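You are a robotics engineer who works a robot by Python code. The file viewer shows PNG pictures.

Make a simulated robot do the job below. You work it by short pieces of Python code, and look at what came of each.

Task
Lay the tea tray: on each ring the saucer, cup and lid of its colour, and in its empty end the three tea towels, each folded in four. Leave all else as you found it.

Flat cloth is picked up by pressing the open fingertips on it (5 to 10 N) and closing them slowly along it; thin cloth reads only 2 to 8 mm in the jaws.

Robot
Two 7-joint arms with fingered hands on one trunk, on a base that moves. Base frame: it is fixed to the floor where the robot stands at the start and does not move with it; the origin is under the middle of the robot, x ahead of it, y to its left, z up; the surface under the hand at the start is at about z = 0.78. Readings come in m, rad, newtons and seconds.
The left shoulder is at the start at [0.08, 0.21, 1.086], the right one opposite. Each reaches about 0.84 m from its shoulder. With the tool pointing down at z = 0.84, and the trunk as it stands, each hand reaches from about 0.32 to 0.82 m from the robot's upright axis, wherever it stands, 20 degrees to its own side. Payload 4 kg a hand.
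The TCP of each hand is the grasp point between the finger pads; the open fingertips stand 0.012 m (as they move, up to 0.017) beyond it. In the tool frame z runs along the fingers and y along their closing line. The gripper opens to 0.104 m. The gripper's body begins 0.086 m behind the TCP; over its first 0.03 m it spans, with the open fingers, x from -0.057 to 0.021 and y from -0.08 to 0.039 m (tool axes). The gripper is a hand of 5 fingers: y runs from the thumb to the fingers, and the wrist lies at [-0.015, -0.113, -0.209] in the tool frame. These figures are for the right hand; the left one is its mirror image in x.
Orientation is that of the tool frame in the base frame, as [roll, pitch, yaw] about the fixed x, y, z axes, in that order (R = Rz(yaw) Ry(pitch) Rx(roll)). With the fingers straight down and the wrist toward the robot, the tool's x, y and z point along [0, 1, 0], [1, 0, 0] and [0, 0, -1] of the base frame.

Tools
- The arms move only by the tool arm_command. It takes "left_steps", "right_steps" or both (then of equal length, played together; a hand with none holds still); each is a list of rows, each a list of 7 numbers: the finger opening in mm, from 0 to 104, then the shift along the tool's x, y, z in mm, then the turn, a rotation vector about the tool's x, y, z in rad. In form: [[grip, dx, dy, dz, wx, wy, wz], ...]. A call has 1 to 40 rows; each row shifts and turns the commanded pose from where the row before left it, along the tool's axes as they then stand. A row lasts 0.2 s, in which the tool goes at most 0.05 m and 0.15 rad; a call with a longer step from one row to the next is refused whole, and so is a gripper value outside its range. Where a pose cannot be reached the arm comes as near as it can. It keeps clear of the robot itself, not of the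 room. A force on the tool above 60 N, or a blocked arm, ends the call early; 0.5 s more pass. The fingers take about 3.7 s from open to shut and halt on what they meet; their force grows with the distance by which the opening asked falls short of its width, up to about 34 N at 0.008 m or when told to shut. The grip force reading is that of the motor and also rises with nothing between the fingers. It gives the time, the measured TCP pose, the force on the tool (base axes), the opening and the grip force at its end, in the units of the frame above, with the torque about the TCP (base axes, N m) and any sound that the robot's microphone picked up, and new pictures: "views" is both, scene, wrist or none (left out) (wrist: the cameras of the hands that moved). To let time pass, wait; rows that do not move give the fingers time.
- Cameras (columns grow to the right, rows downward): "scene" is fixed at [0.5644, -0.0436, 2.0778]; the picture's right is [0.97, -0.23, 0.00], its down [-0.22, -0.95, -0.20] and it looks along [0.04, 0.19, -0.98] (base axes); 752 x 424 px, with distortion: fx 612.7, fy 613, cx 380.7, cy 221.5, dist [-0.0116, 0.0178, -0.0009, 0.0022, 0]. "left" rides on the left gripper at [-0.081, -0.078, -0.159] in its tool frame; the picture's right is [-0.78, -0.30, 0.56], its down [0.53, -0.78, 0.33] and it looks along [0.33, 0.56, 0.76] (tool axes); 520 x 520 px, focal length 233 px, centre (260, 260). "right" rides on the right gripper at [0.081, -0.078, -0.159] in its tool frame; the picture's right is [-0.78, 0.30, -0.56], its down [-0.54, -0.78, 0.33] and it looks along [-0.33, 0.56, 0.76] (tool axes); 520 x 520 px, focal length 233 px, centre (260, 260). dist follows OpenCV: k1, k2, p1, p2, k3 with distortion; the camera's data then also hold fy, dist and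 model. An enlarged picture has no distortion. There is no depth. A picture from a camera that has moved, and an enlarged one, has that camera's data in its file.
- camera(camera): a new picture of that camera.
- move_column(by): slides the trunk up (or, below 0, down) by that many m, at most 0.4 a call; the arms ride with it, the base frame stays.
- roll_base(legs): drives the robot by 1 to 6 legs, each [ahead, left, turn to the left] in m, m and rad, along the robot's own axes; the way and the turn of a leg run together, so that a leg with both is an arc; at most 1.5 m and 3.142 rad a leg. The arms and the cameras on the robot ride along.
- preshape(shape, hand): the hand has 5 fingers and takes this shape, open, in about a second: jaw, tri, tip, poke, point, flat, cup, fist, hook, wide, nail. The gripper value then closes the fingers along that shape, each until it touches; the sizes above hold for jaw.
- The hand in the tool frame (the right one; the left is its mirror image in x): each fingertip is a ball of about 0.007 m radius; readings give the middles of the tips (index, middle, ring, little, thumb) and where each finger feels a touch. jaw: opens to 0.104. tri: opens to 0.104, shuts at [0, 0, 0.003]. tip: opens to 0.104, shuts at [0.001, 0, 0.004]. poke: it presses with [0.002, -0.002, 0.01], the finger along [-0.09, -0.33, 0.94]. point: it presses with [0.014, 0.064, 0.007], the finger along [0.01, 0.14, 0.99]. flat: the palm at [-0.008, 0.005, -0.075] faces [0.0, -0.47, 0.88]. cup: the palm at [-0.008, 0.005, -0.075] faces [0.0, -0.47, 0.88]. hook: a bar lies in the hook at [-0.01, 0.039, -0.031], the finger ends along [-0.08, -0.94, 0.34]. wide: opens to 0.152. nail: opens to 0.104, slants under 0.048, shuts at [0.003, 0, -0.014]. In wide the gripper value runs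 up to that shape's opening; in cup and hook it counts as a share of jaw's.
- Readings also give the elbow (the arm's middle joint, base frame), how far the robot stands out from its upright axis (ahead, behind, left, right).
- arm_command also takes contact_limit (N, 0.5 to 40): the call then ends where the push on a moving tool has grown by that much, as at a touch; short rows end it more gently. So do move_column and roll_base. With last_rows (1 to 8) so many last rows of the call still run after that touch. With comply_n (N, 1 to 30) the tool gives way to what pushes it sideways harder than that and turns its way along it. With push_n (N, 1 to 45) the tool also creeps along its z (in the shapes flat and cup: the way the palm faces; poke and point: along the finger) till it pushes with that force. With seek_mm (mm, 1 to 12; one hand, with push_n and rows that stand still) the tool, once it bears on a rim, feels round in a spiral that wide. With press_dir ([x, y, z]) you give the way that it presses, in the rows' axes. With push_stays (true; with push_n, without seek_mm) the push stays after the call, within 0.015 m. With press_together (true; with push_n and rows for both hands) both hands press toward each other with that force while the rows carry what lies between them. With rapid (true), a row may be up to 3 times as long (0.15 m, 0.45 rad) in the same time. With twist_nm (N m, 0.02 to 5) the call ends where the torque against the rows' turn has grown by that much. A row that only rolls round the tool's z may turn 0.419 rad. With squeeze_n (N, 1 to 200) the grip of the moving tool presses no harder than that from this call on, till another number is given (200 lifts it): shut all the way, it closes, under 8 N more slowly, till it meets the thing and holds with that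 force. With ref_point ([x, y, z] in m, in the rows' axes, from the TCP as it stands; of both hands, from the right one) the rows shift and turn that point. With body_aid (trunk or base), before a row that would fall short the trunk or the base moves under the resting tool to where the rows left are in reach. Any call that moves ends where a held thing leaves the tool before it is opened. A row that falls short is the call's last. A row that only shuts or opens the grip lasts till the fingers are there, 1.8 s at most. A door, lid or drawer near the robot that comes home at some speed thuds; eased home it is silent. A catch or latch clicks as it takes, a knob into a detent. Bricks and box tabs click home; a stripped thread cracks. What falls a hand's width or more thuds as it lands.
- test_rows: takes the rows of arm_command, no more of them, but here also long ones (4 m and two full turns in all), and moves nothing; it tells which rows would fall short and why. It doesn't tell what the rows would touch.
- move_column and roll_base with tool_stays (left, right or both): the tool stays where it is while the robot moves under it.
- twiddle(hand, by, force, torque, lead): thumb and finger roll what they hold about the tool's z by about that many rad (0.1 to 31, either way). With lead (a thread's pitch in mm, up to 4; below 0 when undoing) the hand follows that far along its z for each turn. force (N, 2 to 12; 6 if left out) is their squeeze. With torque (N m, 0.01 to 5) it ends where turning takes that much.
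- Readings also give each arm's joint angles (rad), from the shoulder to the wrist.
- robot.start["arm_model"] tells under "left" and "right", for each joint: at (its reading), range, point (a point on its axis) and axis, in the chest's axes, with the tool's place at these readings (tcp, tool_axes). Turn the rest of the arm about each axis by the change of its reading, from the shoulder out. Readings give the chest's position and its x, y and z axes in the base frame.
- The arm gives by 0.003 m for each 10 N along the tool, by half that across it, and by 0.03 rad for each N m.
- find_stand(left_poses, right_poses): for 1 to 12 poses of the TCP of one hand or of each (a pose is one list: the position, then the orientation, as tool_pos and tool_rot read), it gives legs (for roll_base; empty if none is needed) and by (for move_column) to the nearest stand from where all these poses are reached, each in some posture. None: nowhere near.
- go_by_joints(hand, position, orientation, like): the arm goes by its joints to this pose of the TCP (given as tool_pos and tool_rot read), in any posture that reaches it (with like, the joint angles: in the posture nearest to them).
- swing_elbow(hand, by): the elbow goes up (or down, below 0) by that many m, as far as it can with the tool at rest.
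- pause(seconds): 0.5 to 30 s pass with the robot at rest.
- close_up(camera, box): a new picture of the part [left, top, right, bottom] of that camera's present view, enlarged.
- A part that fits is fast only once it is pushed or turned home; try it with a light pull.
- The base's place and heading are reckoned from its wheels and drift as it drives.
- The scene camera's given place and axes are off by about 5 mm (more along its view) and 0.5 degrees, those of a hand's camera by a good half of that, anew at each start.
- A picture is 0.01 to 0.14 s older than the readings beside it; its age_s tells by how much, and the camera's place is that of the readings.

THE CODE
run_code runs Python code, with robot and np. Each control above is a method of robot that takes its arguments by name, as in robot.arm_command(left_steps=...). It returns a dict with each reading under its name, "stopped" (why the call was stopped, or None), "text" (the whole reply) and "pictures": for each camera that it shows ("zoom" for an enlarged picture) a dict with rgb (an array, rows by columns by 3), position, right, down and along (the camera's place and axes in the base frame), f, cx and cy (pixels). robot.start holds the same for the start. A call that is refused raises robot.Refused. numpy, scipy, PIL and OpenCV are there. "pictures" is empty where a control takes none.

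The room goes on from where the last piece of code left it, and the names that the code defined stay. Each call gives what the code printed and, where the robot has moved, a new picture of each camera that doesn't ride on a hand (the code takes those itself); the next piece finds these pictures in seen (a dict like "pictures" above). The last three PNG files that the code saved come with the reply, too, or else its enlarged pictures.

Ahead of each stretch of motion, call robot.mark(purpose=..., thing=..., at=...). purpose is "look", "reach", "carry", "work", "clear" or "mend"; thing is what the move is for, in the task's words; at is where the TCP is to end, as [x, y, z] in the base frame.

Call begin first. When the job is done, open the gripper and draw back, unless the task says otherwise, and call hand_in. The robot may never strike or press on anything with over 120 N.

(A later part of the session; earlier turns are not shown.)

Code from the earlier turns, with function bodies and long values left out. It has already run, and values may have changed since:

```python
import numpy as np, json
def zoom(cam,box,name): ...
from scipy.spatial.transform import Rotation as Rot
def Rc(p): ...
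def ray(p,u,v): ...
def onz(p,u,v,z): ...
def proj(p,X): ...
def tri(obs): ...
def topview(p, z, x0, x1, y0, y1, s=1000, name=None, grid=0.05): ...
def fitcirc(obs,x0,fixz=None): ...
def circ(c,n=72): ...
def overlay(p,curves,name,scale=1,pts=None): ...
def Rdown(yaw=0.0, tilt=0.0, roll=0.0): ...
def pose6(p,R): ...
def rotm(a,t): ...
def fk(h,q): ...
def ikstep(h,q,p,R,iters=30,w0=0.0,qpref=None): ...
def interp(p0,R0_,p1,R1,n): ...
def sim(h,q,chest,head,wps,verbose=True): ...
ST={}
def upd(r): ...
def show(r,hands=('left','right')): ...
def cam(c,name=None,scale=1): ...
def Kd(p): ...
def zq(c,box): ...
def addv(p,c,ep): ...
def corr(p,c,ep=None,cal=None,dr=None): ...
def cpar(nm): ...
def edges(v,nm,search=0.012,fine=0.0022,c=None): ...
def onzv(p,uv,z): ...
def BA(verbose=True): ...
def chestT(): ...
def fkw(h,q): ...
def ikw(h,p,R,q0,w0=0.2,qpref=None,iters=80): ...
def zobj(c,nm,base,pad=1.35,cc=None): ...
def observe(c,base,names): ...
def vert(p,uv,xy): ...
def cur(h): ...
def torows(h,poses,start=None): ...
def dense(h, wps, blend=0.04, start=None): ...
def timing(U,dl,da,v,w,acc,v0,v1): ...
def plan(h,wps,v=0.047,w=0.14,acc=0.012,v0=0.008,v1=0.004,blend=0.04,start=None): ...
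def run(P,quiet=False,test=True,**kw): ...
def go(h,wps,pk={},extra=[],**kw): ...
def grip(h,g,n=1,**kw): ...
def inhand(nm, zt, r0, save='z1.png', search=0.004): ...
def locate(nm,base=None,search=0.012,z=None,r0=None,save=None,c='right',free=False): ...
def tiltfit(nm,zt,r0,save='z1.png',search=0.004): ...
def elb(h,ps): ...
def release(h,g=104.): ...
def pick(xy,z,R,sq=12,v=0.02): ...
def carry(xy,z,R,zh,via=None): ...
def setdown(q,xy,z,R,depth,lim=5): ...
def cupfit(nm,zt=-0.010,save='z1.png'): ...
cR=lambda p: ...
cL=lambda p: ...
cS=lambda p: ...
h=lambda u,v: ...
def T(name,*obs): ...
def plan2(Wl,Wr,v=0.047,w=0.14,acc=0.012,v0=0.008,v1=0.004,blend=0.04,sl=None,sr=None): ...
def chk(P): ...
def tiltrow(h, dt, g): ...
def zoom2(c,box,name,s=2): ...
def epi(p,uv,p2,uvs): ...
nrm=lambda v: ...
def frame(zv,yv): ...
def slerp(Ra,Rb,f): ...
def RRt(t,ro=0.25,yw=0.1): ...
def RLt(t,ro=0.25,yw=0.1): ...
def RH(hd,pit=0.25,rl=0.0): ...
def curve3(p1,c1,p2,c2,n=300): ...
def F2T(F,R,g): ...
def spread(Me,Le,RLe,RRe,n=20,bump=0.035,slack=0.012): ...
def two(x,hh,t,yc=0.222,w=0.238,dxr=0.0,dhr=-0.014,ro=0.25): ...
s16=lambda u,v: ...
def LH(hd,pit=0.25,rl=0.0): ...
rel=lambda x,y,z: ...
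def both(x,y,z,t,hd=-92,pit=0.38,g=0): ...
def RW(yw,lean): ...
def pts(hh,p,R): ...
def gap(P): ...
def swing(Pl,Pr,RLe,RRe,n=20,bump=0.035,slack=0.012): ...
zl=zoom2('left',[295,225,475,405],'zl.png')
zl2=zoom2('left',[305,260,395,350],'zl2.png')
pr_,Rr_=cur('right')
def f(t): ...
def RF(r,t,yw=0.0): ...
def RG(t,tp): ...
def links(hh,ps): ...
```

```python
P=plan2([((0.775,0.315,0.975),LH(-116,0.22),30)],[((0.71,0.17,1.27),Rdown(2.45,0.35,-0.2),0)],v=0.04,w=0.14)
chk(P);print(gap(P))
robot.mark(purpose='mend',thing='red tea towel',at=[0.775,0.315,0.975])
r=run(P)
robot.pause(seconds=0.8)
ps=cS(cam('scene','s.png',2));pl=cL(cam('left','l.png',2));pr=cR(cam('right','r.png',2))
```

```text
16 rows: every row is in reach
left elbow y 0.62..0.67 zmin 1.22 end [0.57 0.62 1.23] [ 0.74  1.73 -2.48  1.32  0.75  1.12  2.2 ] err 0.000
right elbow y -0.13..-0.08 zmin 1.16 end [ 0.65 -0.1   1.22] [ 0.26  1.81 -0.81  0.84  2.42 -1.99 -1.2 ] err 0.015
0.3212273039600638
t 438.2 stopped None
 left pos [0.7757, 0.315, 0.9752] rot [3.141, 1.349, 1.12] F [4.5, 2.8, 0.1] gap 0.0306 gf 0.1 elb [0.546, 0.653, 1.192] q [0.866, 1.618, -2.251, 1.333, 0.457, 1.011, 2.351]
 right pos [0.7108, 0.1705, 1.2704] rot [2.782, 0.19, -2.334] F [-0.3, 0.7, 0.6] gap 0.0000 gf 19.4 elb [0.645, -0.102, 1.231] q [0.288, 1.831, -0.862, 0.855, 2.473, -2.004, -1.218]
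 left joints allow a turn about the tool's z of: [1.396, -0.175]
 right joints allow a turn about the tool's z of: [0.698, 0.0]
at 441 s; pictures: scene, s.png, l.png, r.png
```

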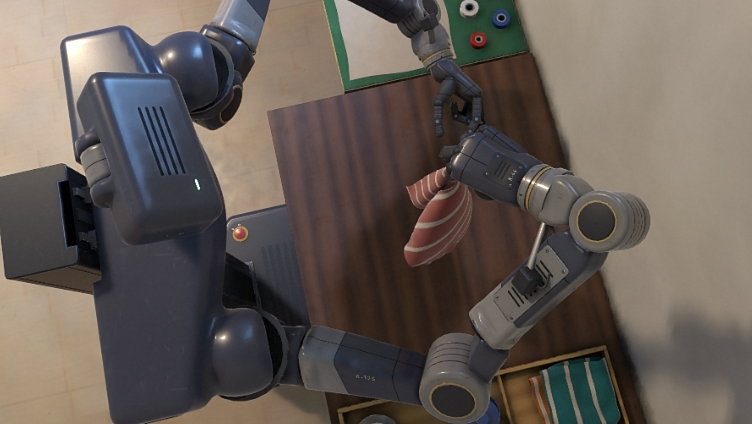

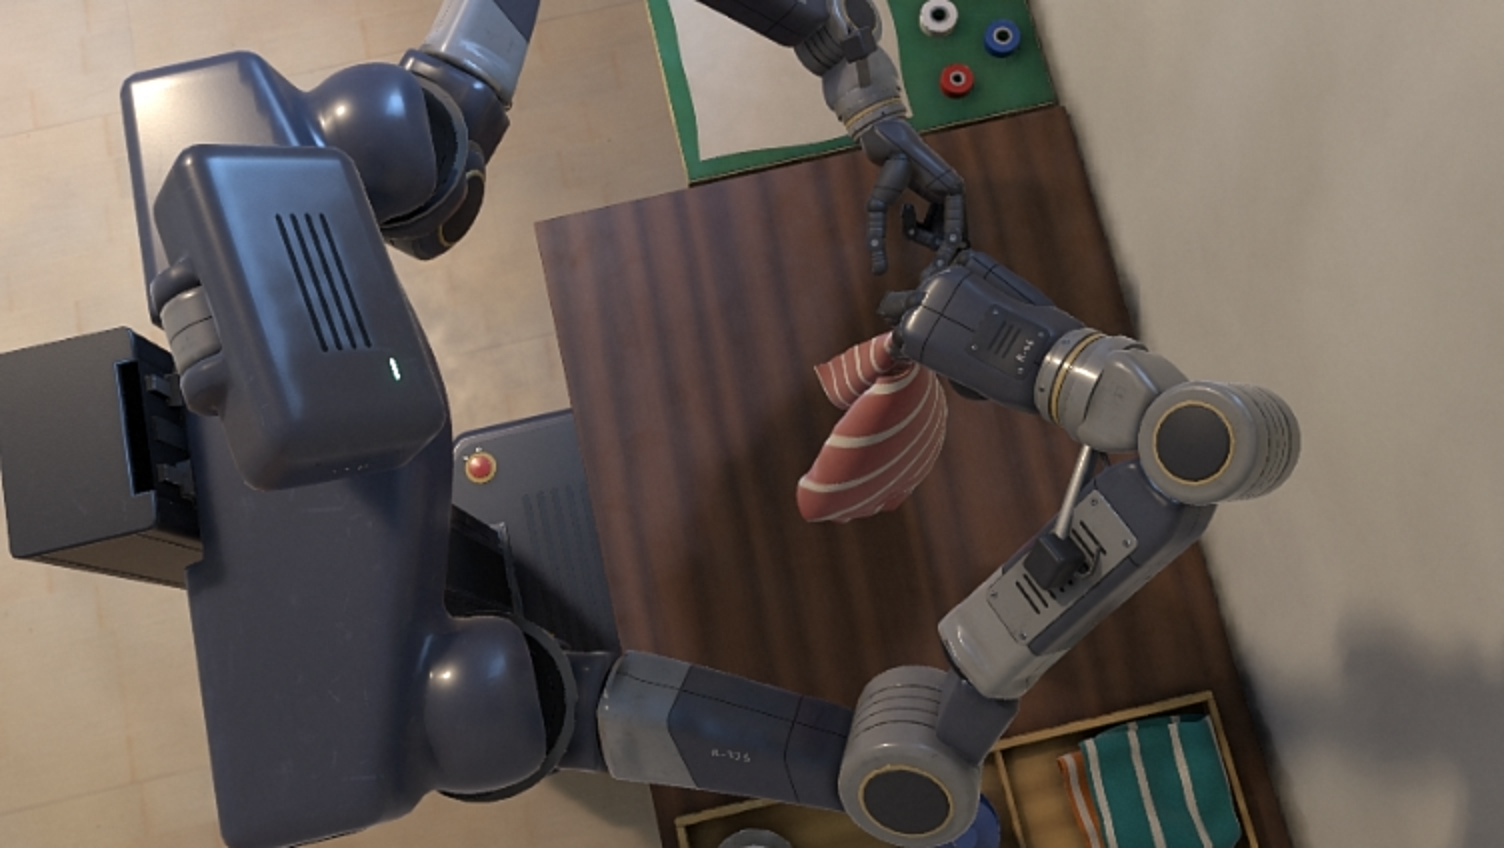

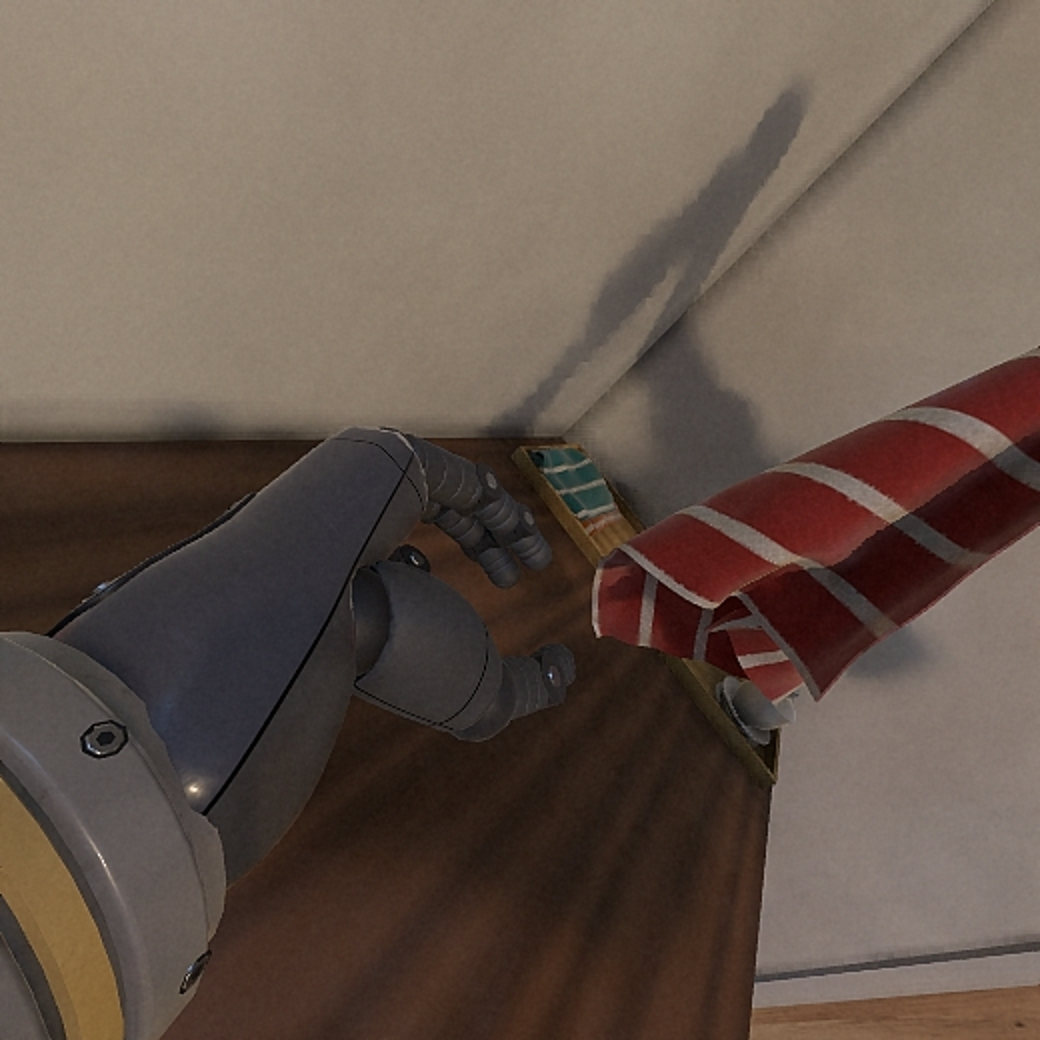

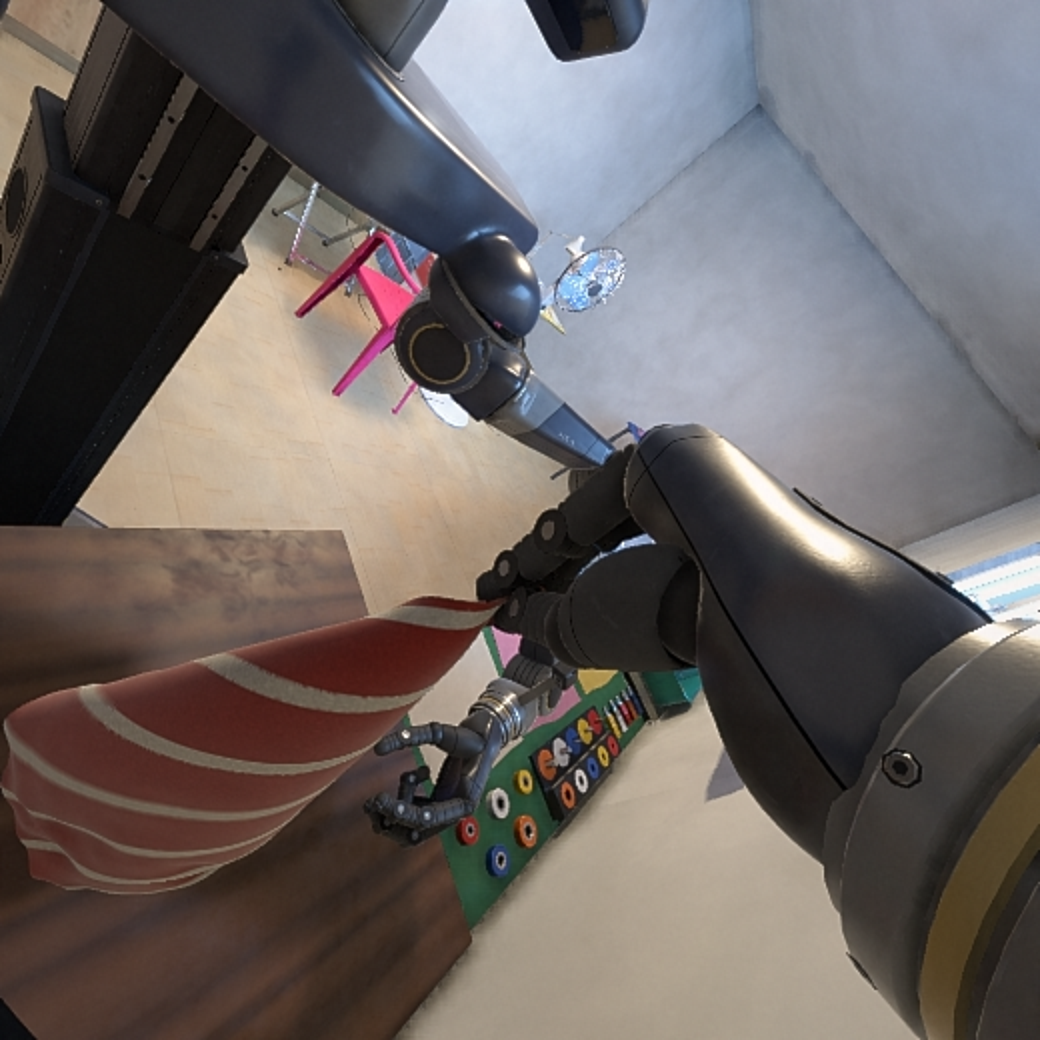

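```python
zlo=zl;zl2o=zl2
zl=zoom2('left',[290,250,430,390],'zl.png');zs=zoom2('scene',[350,160,550,273],'zs.png');zl2=zoom2('left',[335,280,415,360],'zl2.png')
print(zl['position'])
```

```text
[0.76964542 0.4694881  1.08867225]
at 442 s; pictures: zl.png, zs.png, zl2.png
```

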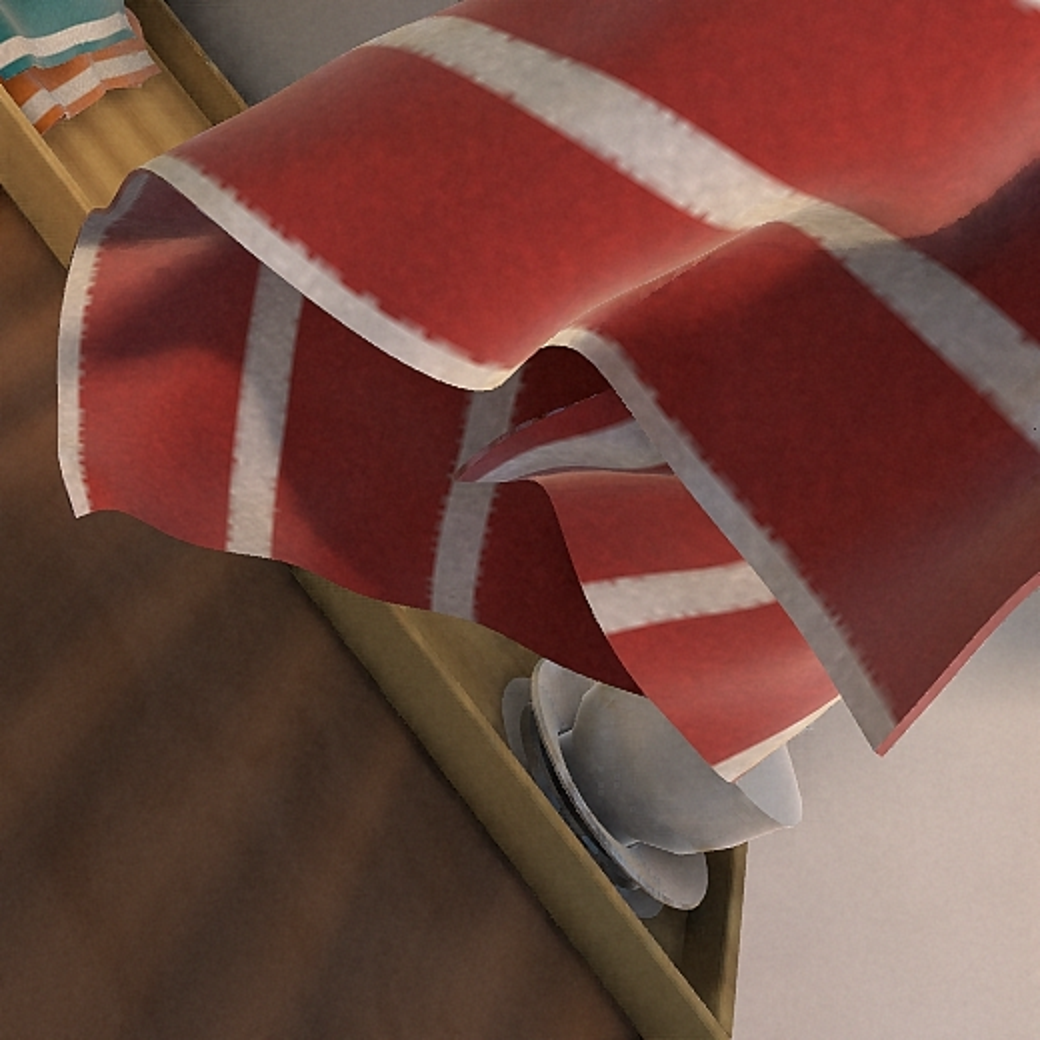

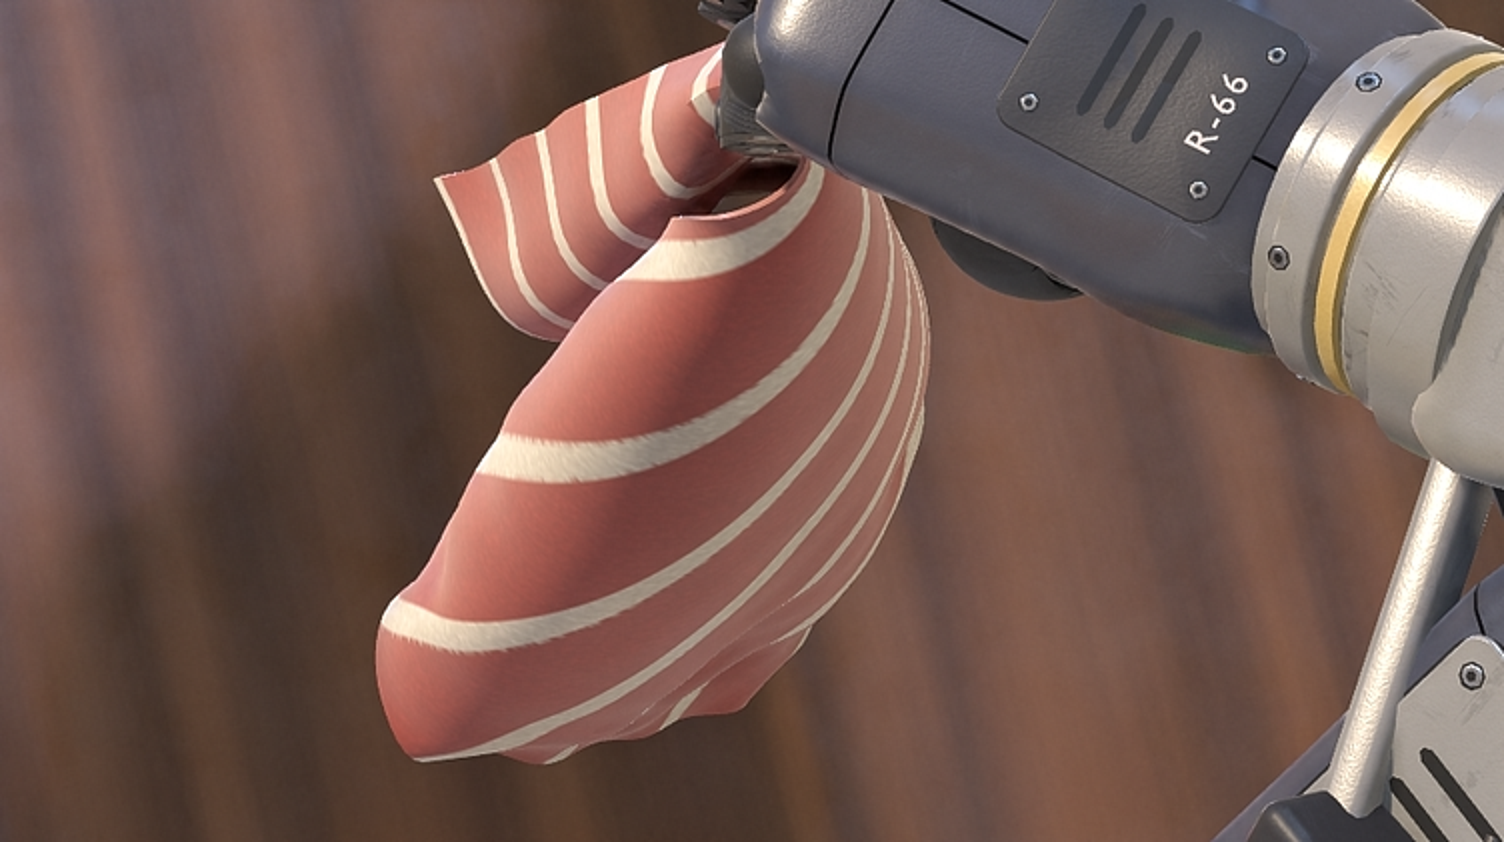

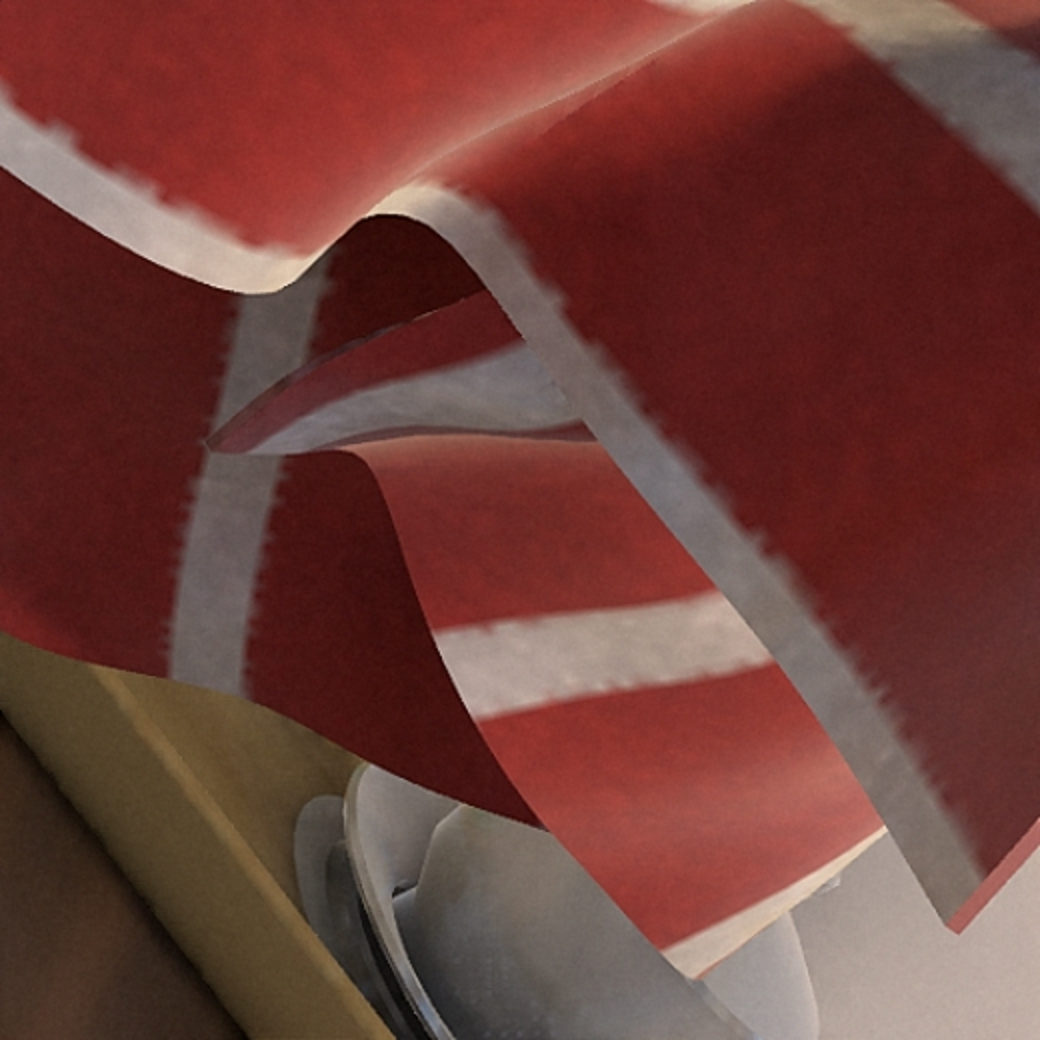

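```python
p1,R1=cur('right');Rz=R1@Rr_.T
print(Rot.from_matrix(Rz).as_rotvec())
def mv(p):
    q=dict(p);q.update(position=p1+Rz@(np.array(p['position'])-pr_),right=Rz@np.array(p['right']),down=Rz@np.array(p['down']),along=Rz@np.array(p['along']));return q
zo=mv(zl2o);zo1=mv(zlo);pin=p1+R1[:,2]*0.004
B1=T('B1',(zl2,h(207,445)),(zo,h(397,515)));print(np.linalg.norm(B1-pin))
A2=T('A2',(zl,h(882,756)),(zs,h(434,179)));print(np.linalg.norm(A2-pin))
A2b=T('A2b',(zl,h(882,756)),(zo1,h(237,128)))
s4=T('s4',(zl2,h(680,965)),(zs,h(390,610)));print(np.linalg.norm(s4-pin))
s4=T('s4b',(zl2,h(680,965)),(zo1,h(60,655)));print(np.linalg.norm(s4-pin))
for nm,uv in (('B1',(207,445)),('bend',(365,455)),('s5',(455,675)),('s4',(680,965))):
    o,r_=ray(zl2,*h(*uv));print(nm)
    for t in np.arange(0.28,0.41,0.02):print('  ',(o+r_*t).round(3),np.linalg.norm(o+r_*t-pin).round(3))
```

```text
[5.90685427e-03 1.65307458e-03 1.84412964e+00]
B1 [0.7101 0.1882 0.9774] [0.0038, 0.0038]
0.2897971632341577
A2 [0.6656 0.2263 1.0173] [0.0001, 0.0001]
0.2591676921176217
A2b [0.669  0.2348 1.0196] [0.0003, 0.0003]
s4 [0.6342 0.1349 0.9656] [0.0002, 0.0002]
0.3128219255866422
s4b [0.6335 0.1301 0.9649] [0.0016, 0.0016]
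0.3142522835962564
B1
   [0.718 0.213 0.99 ] 0.28
   [0.714 0.194 0.983] 0.285
   [0.71  0.176 0.976] 0.291
   [0.707 0.158 0.969] 0.298
   [0.703 0.139 0.962] 0.307
   [0.699 0.121 0.955] 0.316
   [0.695 0.103 0.948] 0.327
bend
   [0.71  0.211 1.   ] 0.27
   [0.706 0.192 0.993] 0.274
   [0.702 0.174 0.987] 0.28
   [0.698 0.155 0.98 ] 0.287
   [0.693 0.137 0.974] 0.295
   [0.689 0.118 0.968] 0.305
   [0.685 0.1   0.961] 0.315
s5
   [0.694 0.216 0.996] 0.275
   [0.688 0.198 0.989] 0.28
   [0.683 0.18  0.983] 0.286
   [0.677 0.162 0.976] 0.293
   [0.672 0.144 0.969] 0.301
   [0.667 0.126 0.963] 0.311
   [0.661 0.108 0.956] 0.321
s4
   [0.67  0.224 0.998] 0.276
   [0.663 0.206 0.992] 0.281
   [0.656 0.189 0.985] 0.287
   [0.649 0.171 0.979] 0.294
   [0.642 0.154 0.972] 0.303
   [0.635 0.136 0.966] 0.312
   [0.627 0.119 0.96 ] 0.323
at 442 s; pictures: none, as the robot has not moved
```

```python
Rg=LH(-134,0.08)
P={'left':plan('left',[((0.738,0.214,0.985),Rg,30)])}
Q={'left':plan('left',[((0.738,0.214,0.985),Rg,30),((0.70,0.17,0.988),Rg,30)])};chk(Q)
zlA=zl2
robot.mark(purpose='reach',thing='red tea towel',at=[0.70,0.17,0.988])
r=run(P)
pl=cL(cam('left','l.png',2));zl=zoom2('left',[250,260,370,380],'zl.png')
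```

```text
7 rows: every row is in reach
left elbow y 0.59..0.65 zmin 1.16 end [0.61 0.59 1.16] [ 0.57  1.53 -2.19  1.39  0.46  0.98  2.38] err 0.000
t 443.5 stopped None
 left pos [0.737, 0.2134, 0.9855] rot [3.073, 1.494, 0.731] F [3.7, 3.1, -0.7] gap 0.0306 gf 0.1 elb [0.606, 0.594, 1.162] q [0.583, 1.52, -2.203, 1.218, 0.419, 1.161, 2.445]
 left joints allow a turn about the tool's z of: [1.222, -0.524]
at 445 s; pictures: scene, l.png, zl.png
```

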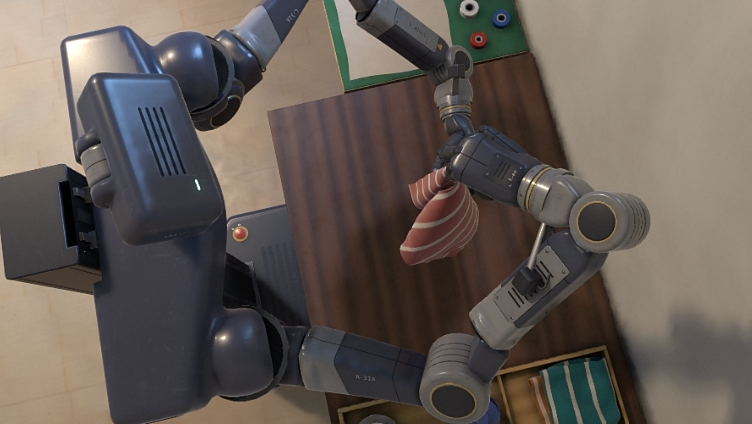

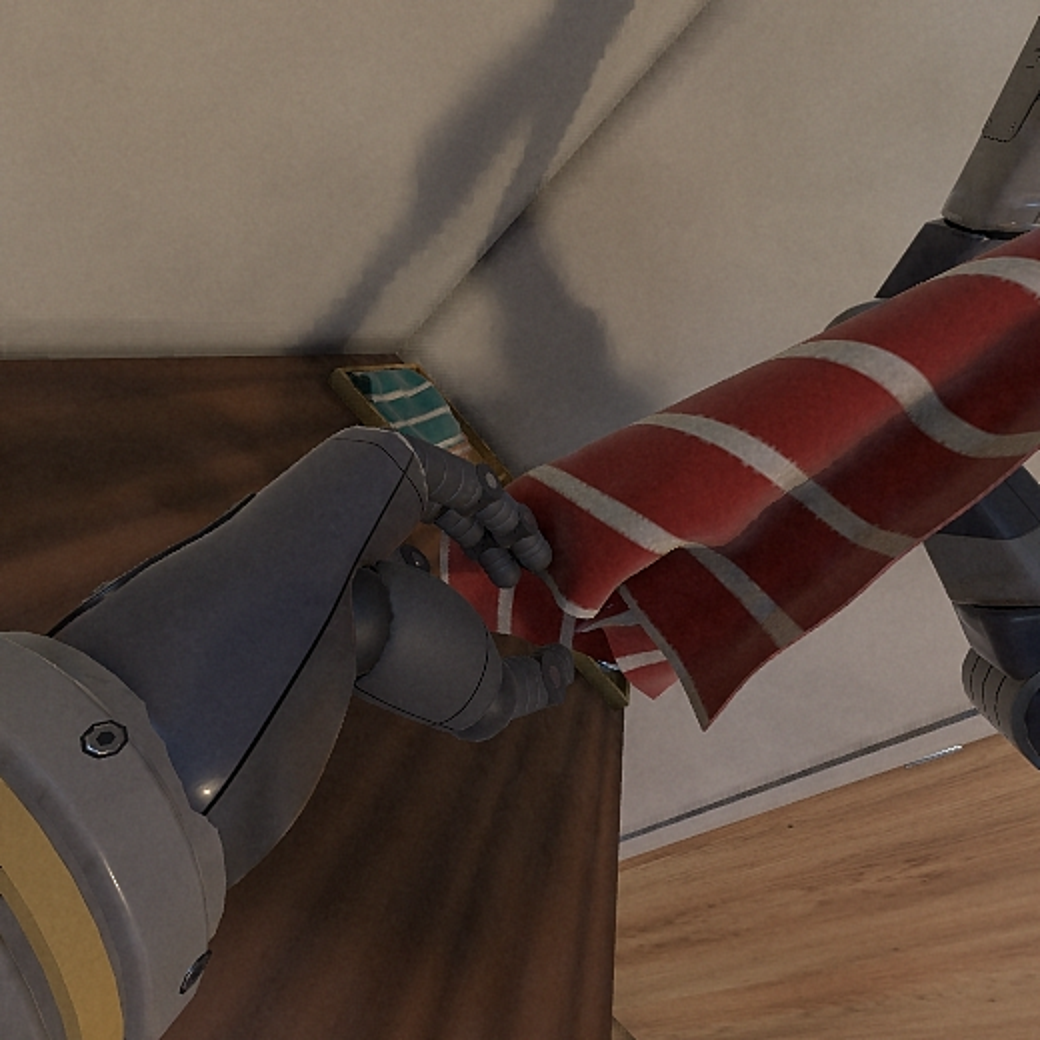

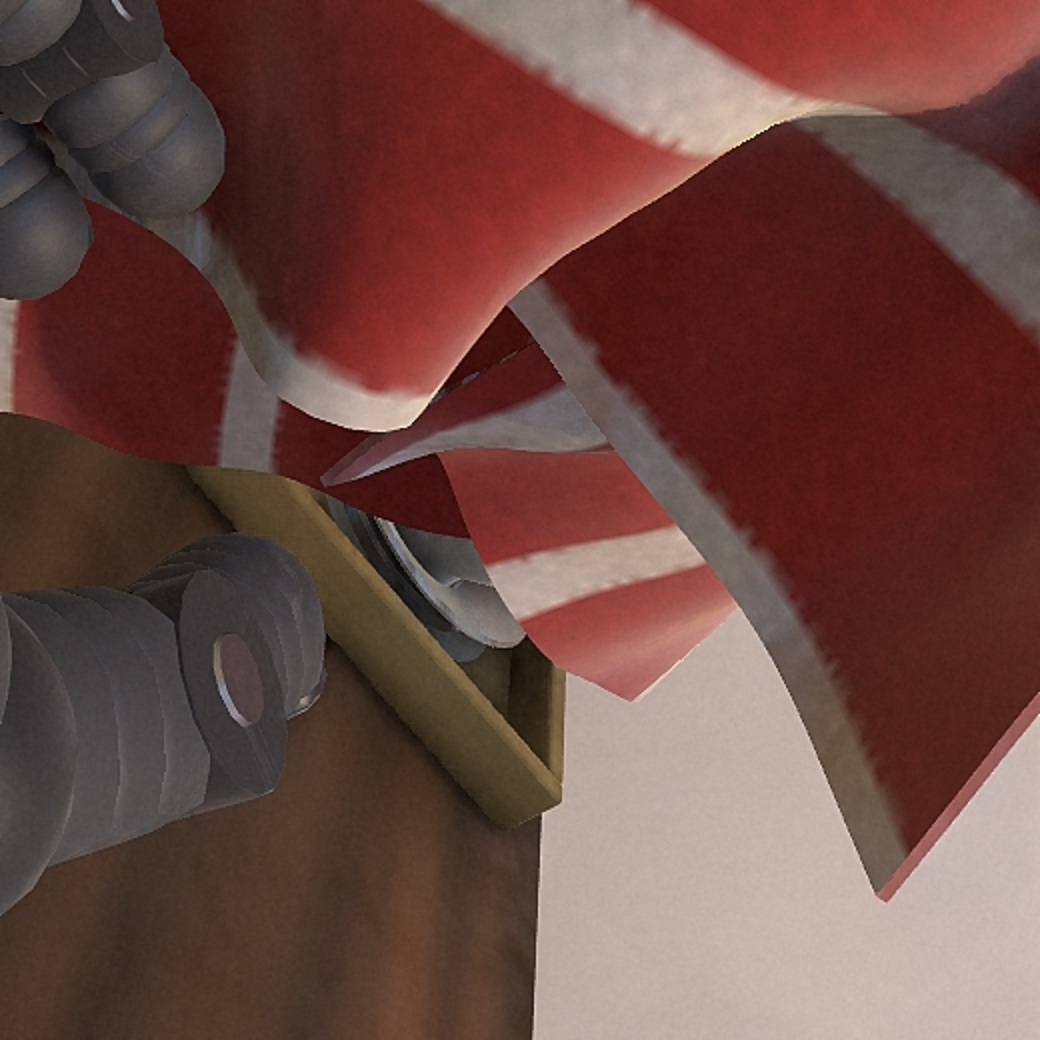

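```python
zs=zoom2('scene',[350,160,550,273],'zs.png');zl2=zoom2('left',[275,285,345,355],'zl2.png')
p,R=cur('left')
for nm,uv in (('B1',(323,483)),('bend',(443,456)),('s5',(505,592)),('s4',(634,700))):
    o,r_=ray(zl,*h(*uv));print(nm)
    for t in np.arange(0.20,0.31,0.015):print('  ',(o+r_*t).round(3),np.linalg.norm(o+r_*t-pin).round(3),(R.T@(o+r_*t-p)*1000).round(0))
T('B1',(zlA,h(207,445)),(zl,h(323,483)));T('s5',(zlA,h(455,675)),(zl,h(505,592)));T('A2',(zlA,h(957,932)),(zl,h(884,900)))
```

```text
B1
   [0.719 0.207 0.992] 0.277 [-8. -9. 17.]
   [0.713 0.194 0.986] 0.282 [-3. -4. 30.]
   [0.708 0.182 0.979] 0.288 [ 3.  1. 43.]
   [0.703 0.17  0.973] 0.294 [ 8.  6. 56.]
   [0.697 0.157 0.967] 0.301 [14. 11. 69.]
   [0.692 0.145 0.96 ] 0.308 [19. 15. 82.]
   [0.687 0.132 0.954] 0.316 [25. 20. 96.]
   [0.681 0.12  0.947] 0.325 [ 30.  25. 109.]
bend
   [0.714 0.204 1.002] 0.266 [-19. -10.  21.]
   [0.708 0.192 0.997] 0.271 [-14.  -6.  35.]
   [0.702 0.179 0.991] 0.276 [-9. -1. 48.]
   [0.696 0.166 0.985] 0.282 [-5.  4. 62.]
   [0.691 0.154 0.98 ] 0.288 [-0.  8. 75.]
   [0.685 0.141 0.974] 0.295 [ 5. 13. 89.]
   [0.679 0.128 0.969] 0.303 [  9.  18. 102.]
   [0.673 0.116 0.963] 0.311 [ 14.  23. 116.]
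s5
   [0.702 0.211 1.001] 0.269 [-18. -23.  25.]
   [0.695 0.199 0.995] 0.273 [-13. -19.  39.]
   [0.689 0.186 0.99 ] 0.278 [ -8. -16.  53.]
   [0.682 0.174 0.984] 0.284 [ -3. -12.  66.]
   [0.675 0.162 0.978] 0.291 [ 1. -8. 80.]
   [0.669 0.15  0.972] 0.298 [ 6. -5. 94.]
   [0.662 0.138 0.967] 0.306 [ 11.  -1. 108.]
   [0.656 0.125 0.961] 0.314 [ 15.   3. 121.]
s4
   [0.689 0.216 1.006] 0.265 [-23. -36.  30.]
   [0.682 0.204 1.001] 0.269 [-19. -33.  44.]
   [0.674 0.192 0.995] 0.274 [-15. -30.  58.]
   [0.667 0.18  0.99 ] 0.28 [-10. -27.  72.]
   [0.659 0.169 0.985] 0.287 [ -6. -25.  86.]
   [0.652 0.157 0.979] 0.294 [ -2. -22. 100.]
   [0.644 0.145 0.974] 0.301 [  3. -19. 114.]
   [0.637 0.133 0.969] 0.309 [  7. -16. 129.]
B1 [0.713  0.1926 0.9834] [0.0013, 0.0013]
s5 [0.6784 0.1667 0.979 ] [0.0013, 0.0013]
A2 [0.6626 0.2185 1.0141] [0.0009, 0.0009]
at 446 s; pictures: zs.png, zl2.png
```

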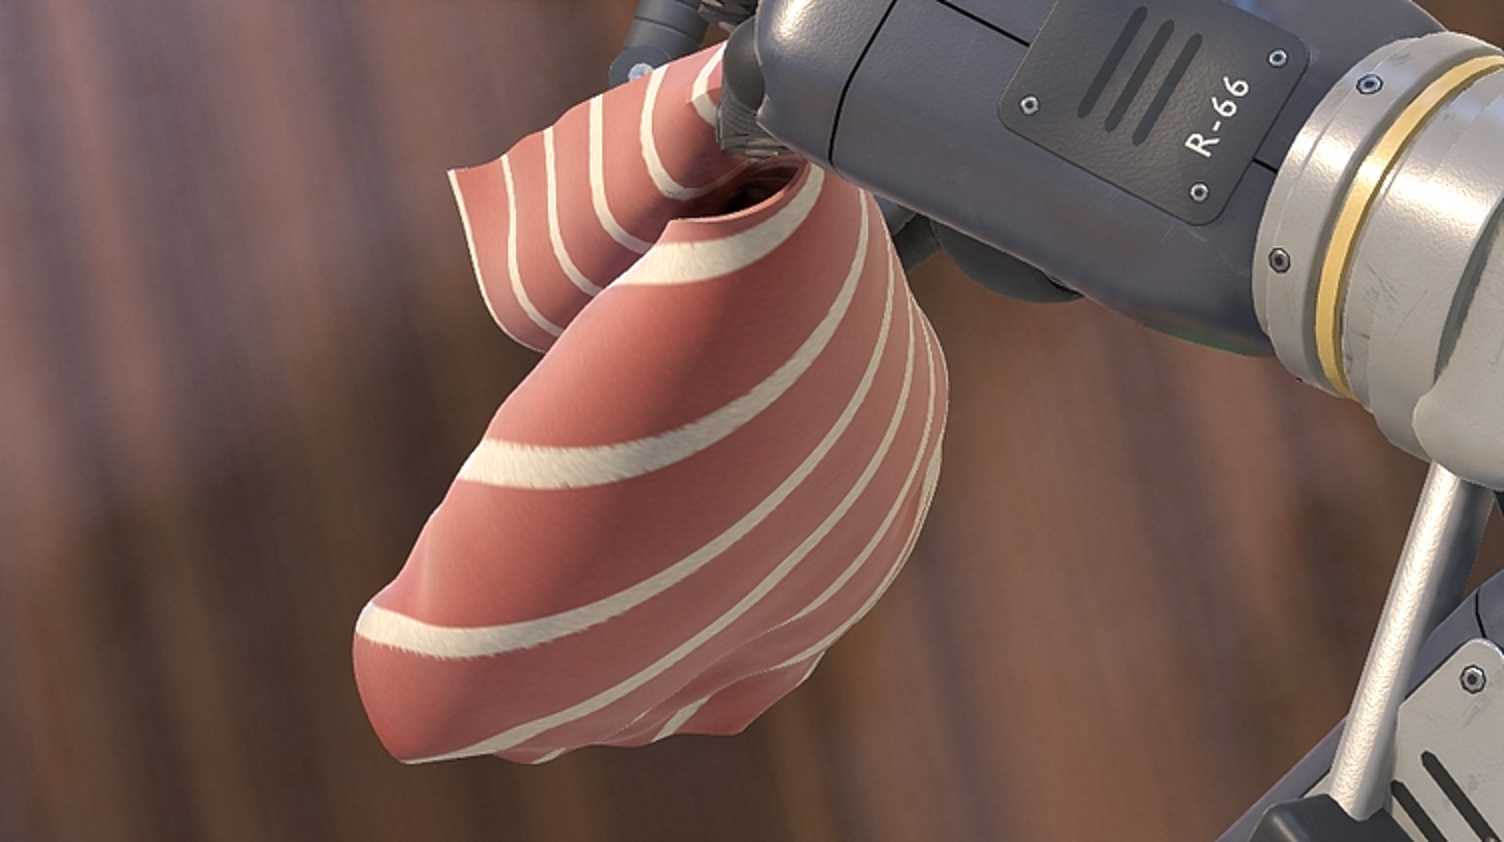

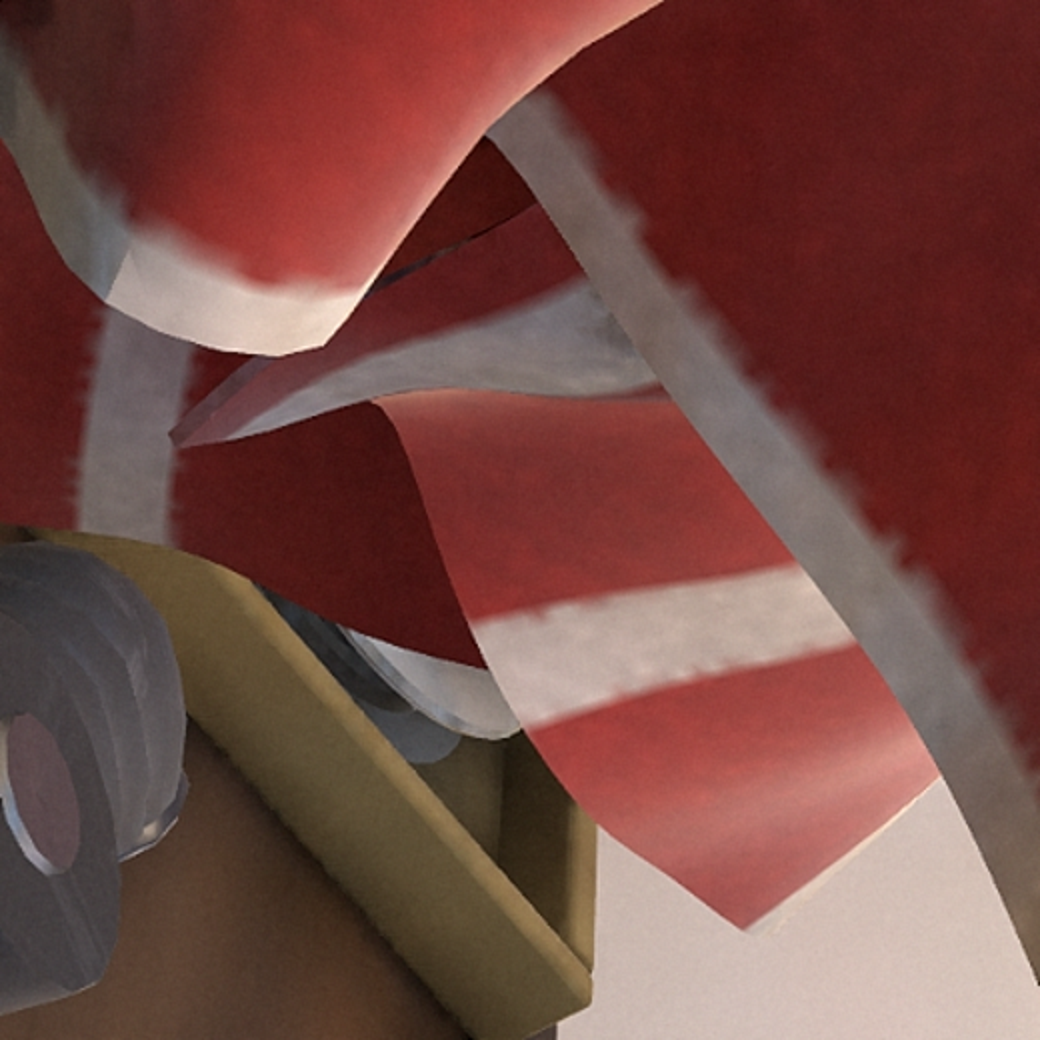

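```python
Rg=LH(-134,-0.35)
Q={'left':plan('left',[((0.734,0.206,0.960),Rg,26),((0.70,0.17,0.992),Rg,26)])};chk(Q)
P={'left':plan('left',[((0.734,0.206,0.960),Rg,26)],w=0.12)}
r=run(P)
robot.pause(seconds=0.5)
pl=cL(cam('left','l.png',2));zl=zoom2('left',[250,235,370,355],'zl.png');zs=zoom2('scene',[350,160,550,273],'zs.png')
```

```text
8 rows: every row is in reach
left elbow y 0.57..0.59 zmin 1.07 end [0.6  0.58 1.08] [ 0.55  1.26 -2.16  1.24  0.56  1.21  2.47] err 0.000
t 447.3 stopped None
 left pos [0.7346, 0.2062, 0.9598] rot [-0.005, 1.218, -2.345] F [3.7, 1.0, 0.2] gap 0.0261 gf 0.0 elb [0.606, 0.567, 1.071] q [0.504, 1.21, -2.194, 0.993, 0.55, 1.395, 2.529]
 left joints allow a turn about the tool's z of: [0.873, -0.524]
at 448 s; pictures: scene, l.png, zl.png, zs.png
```

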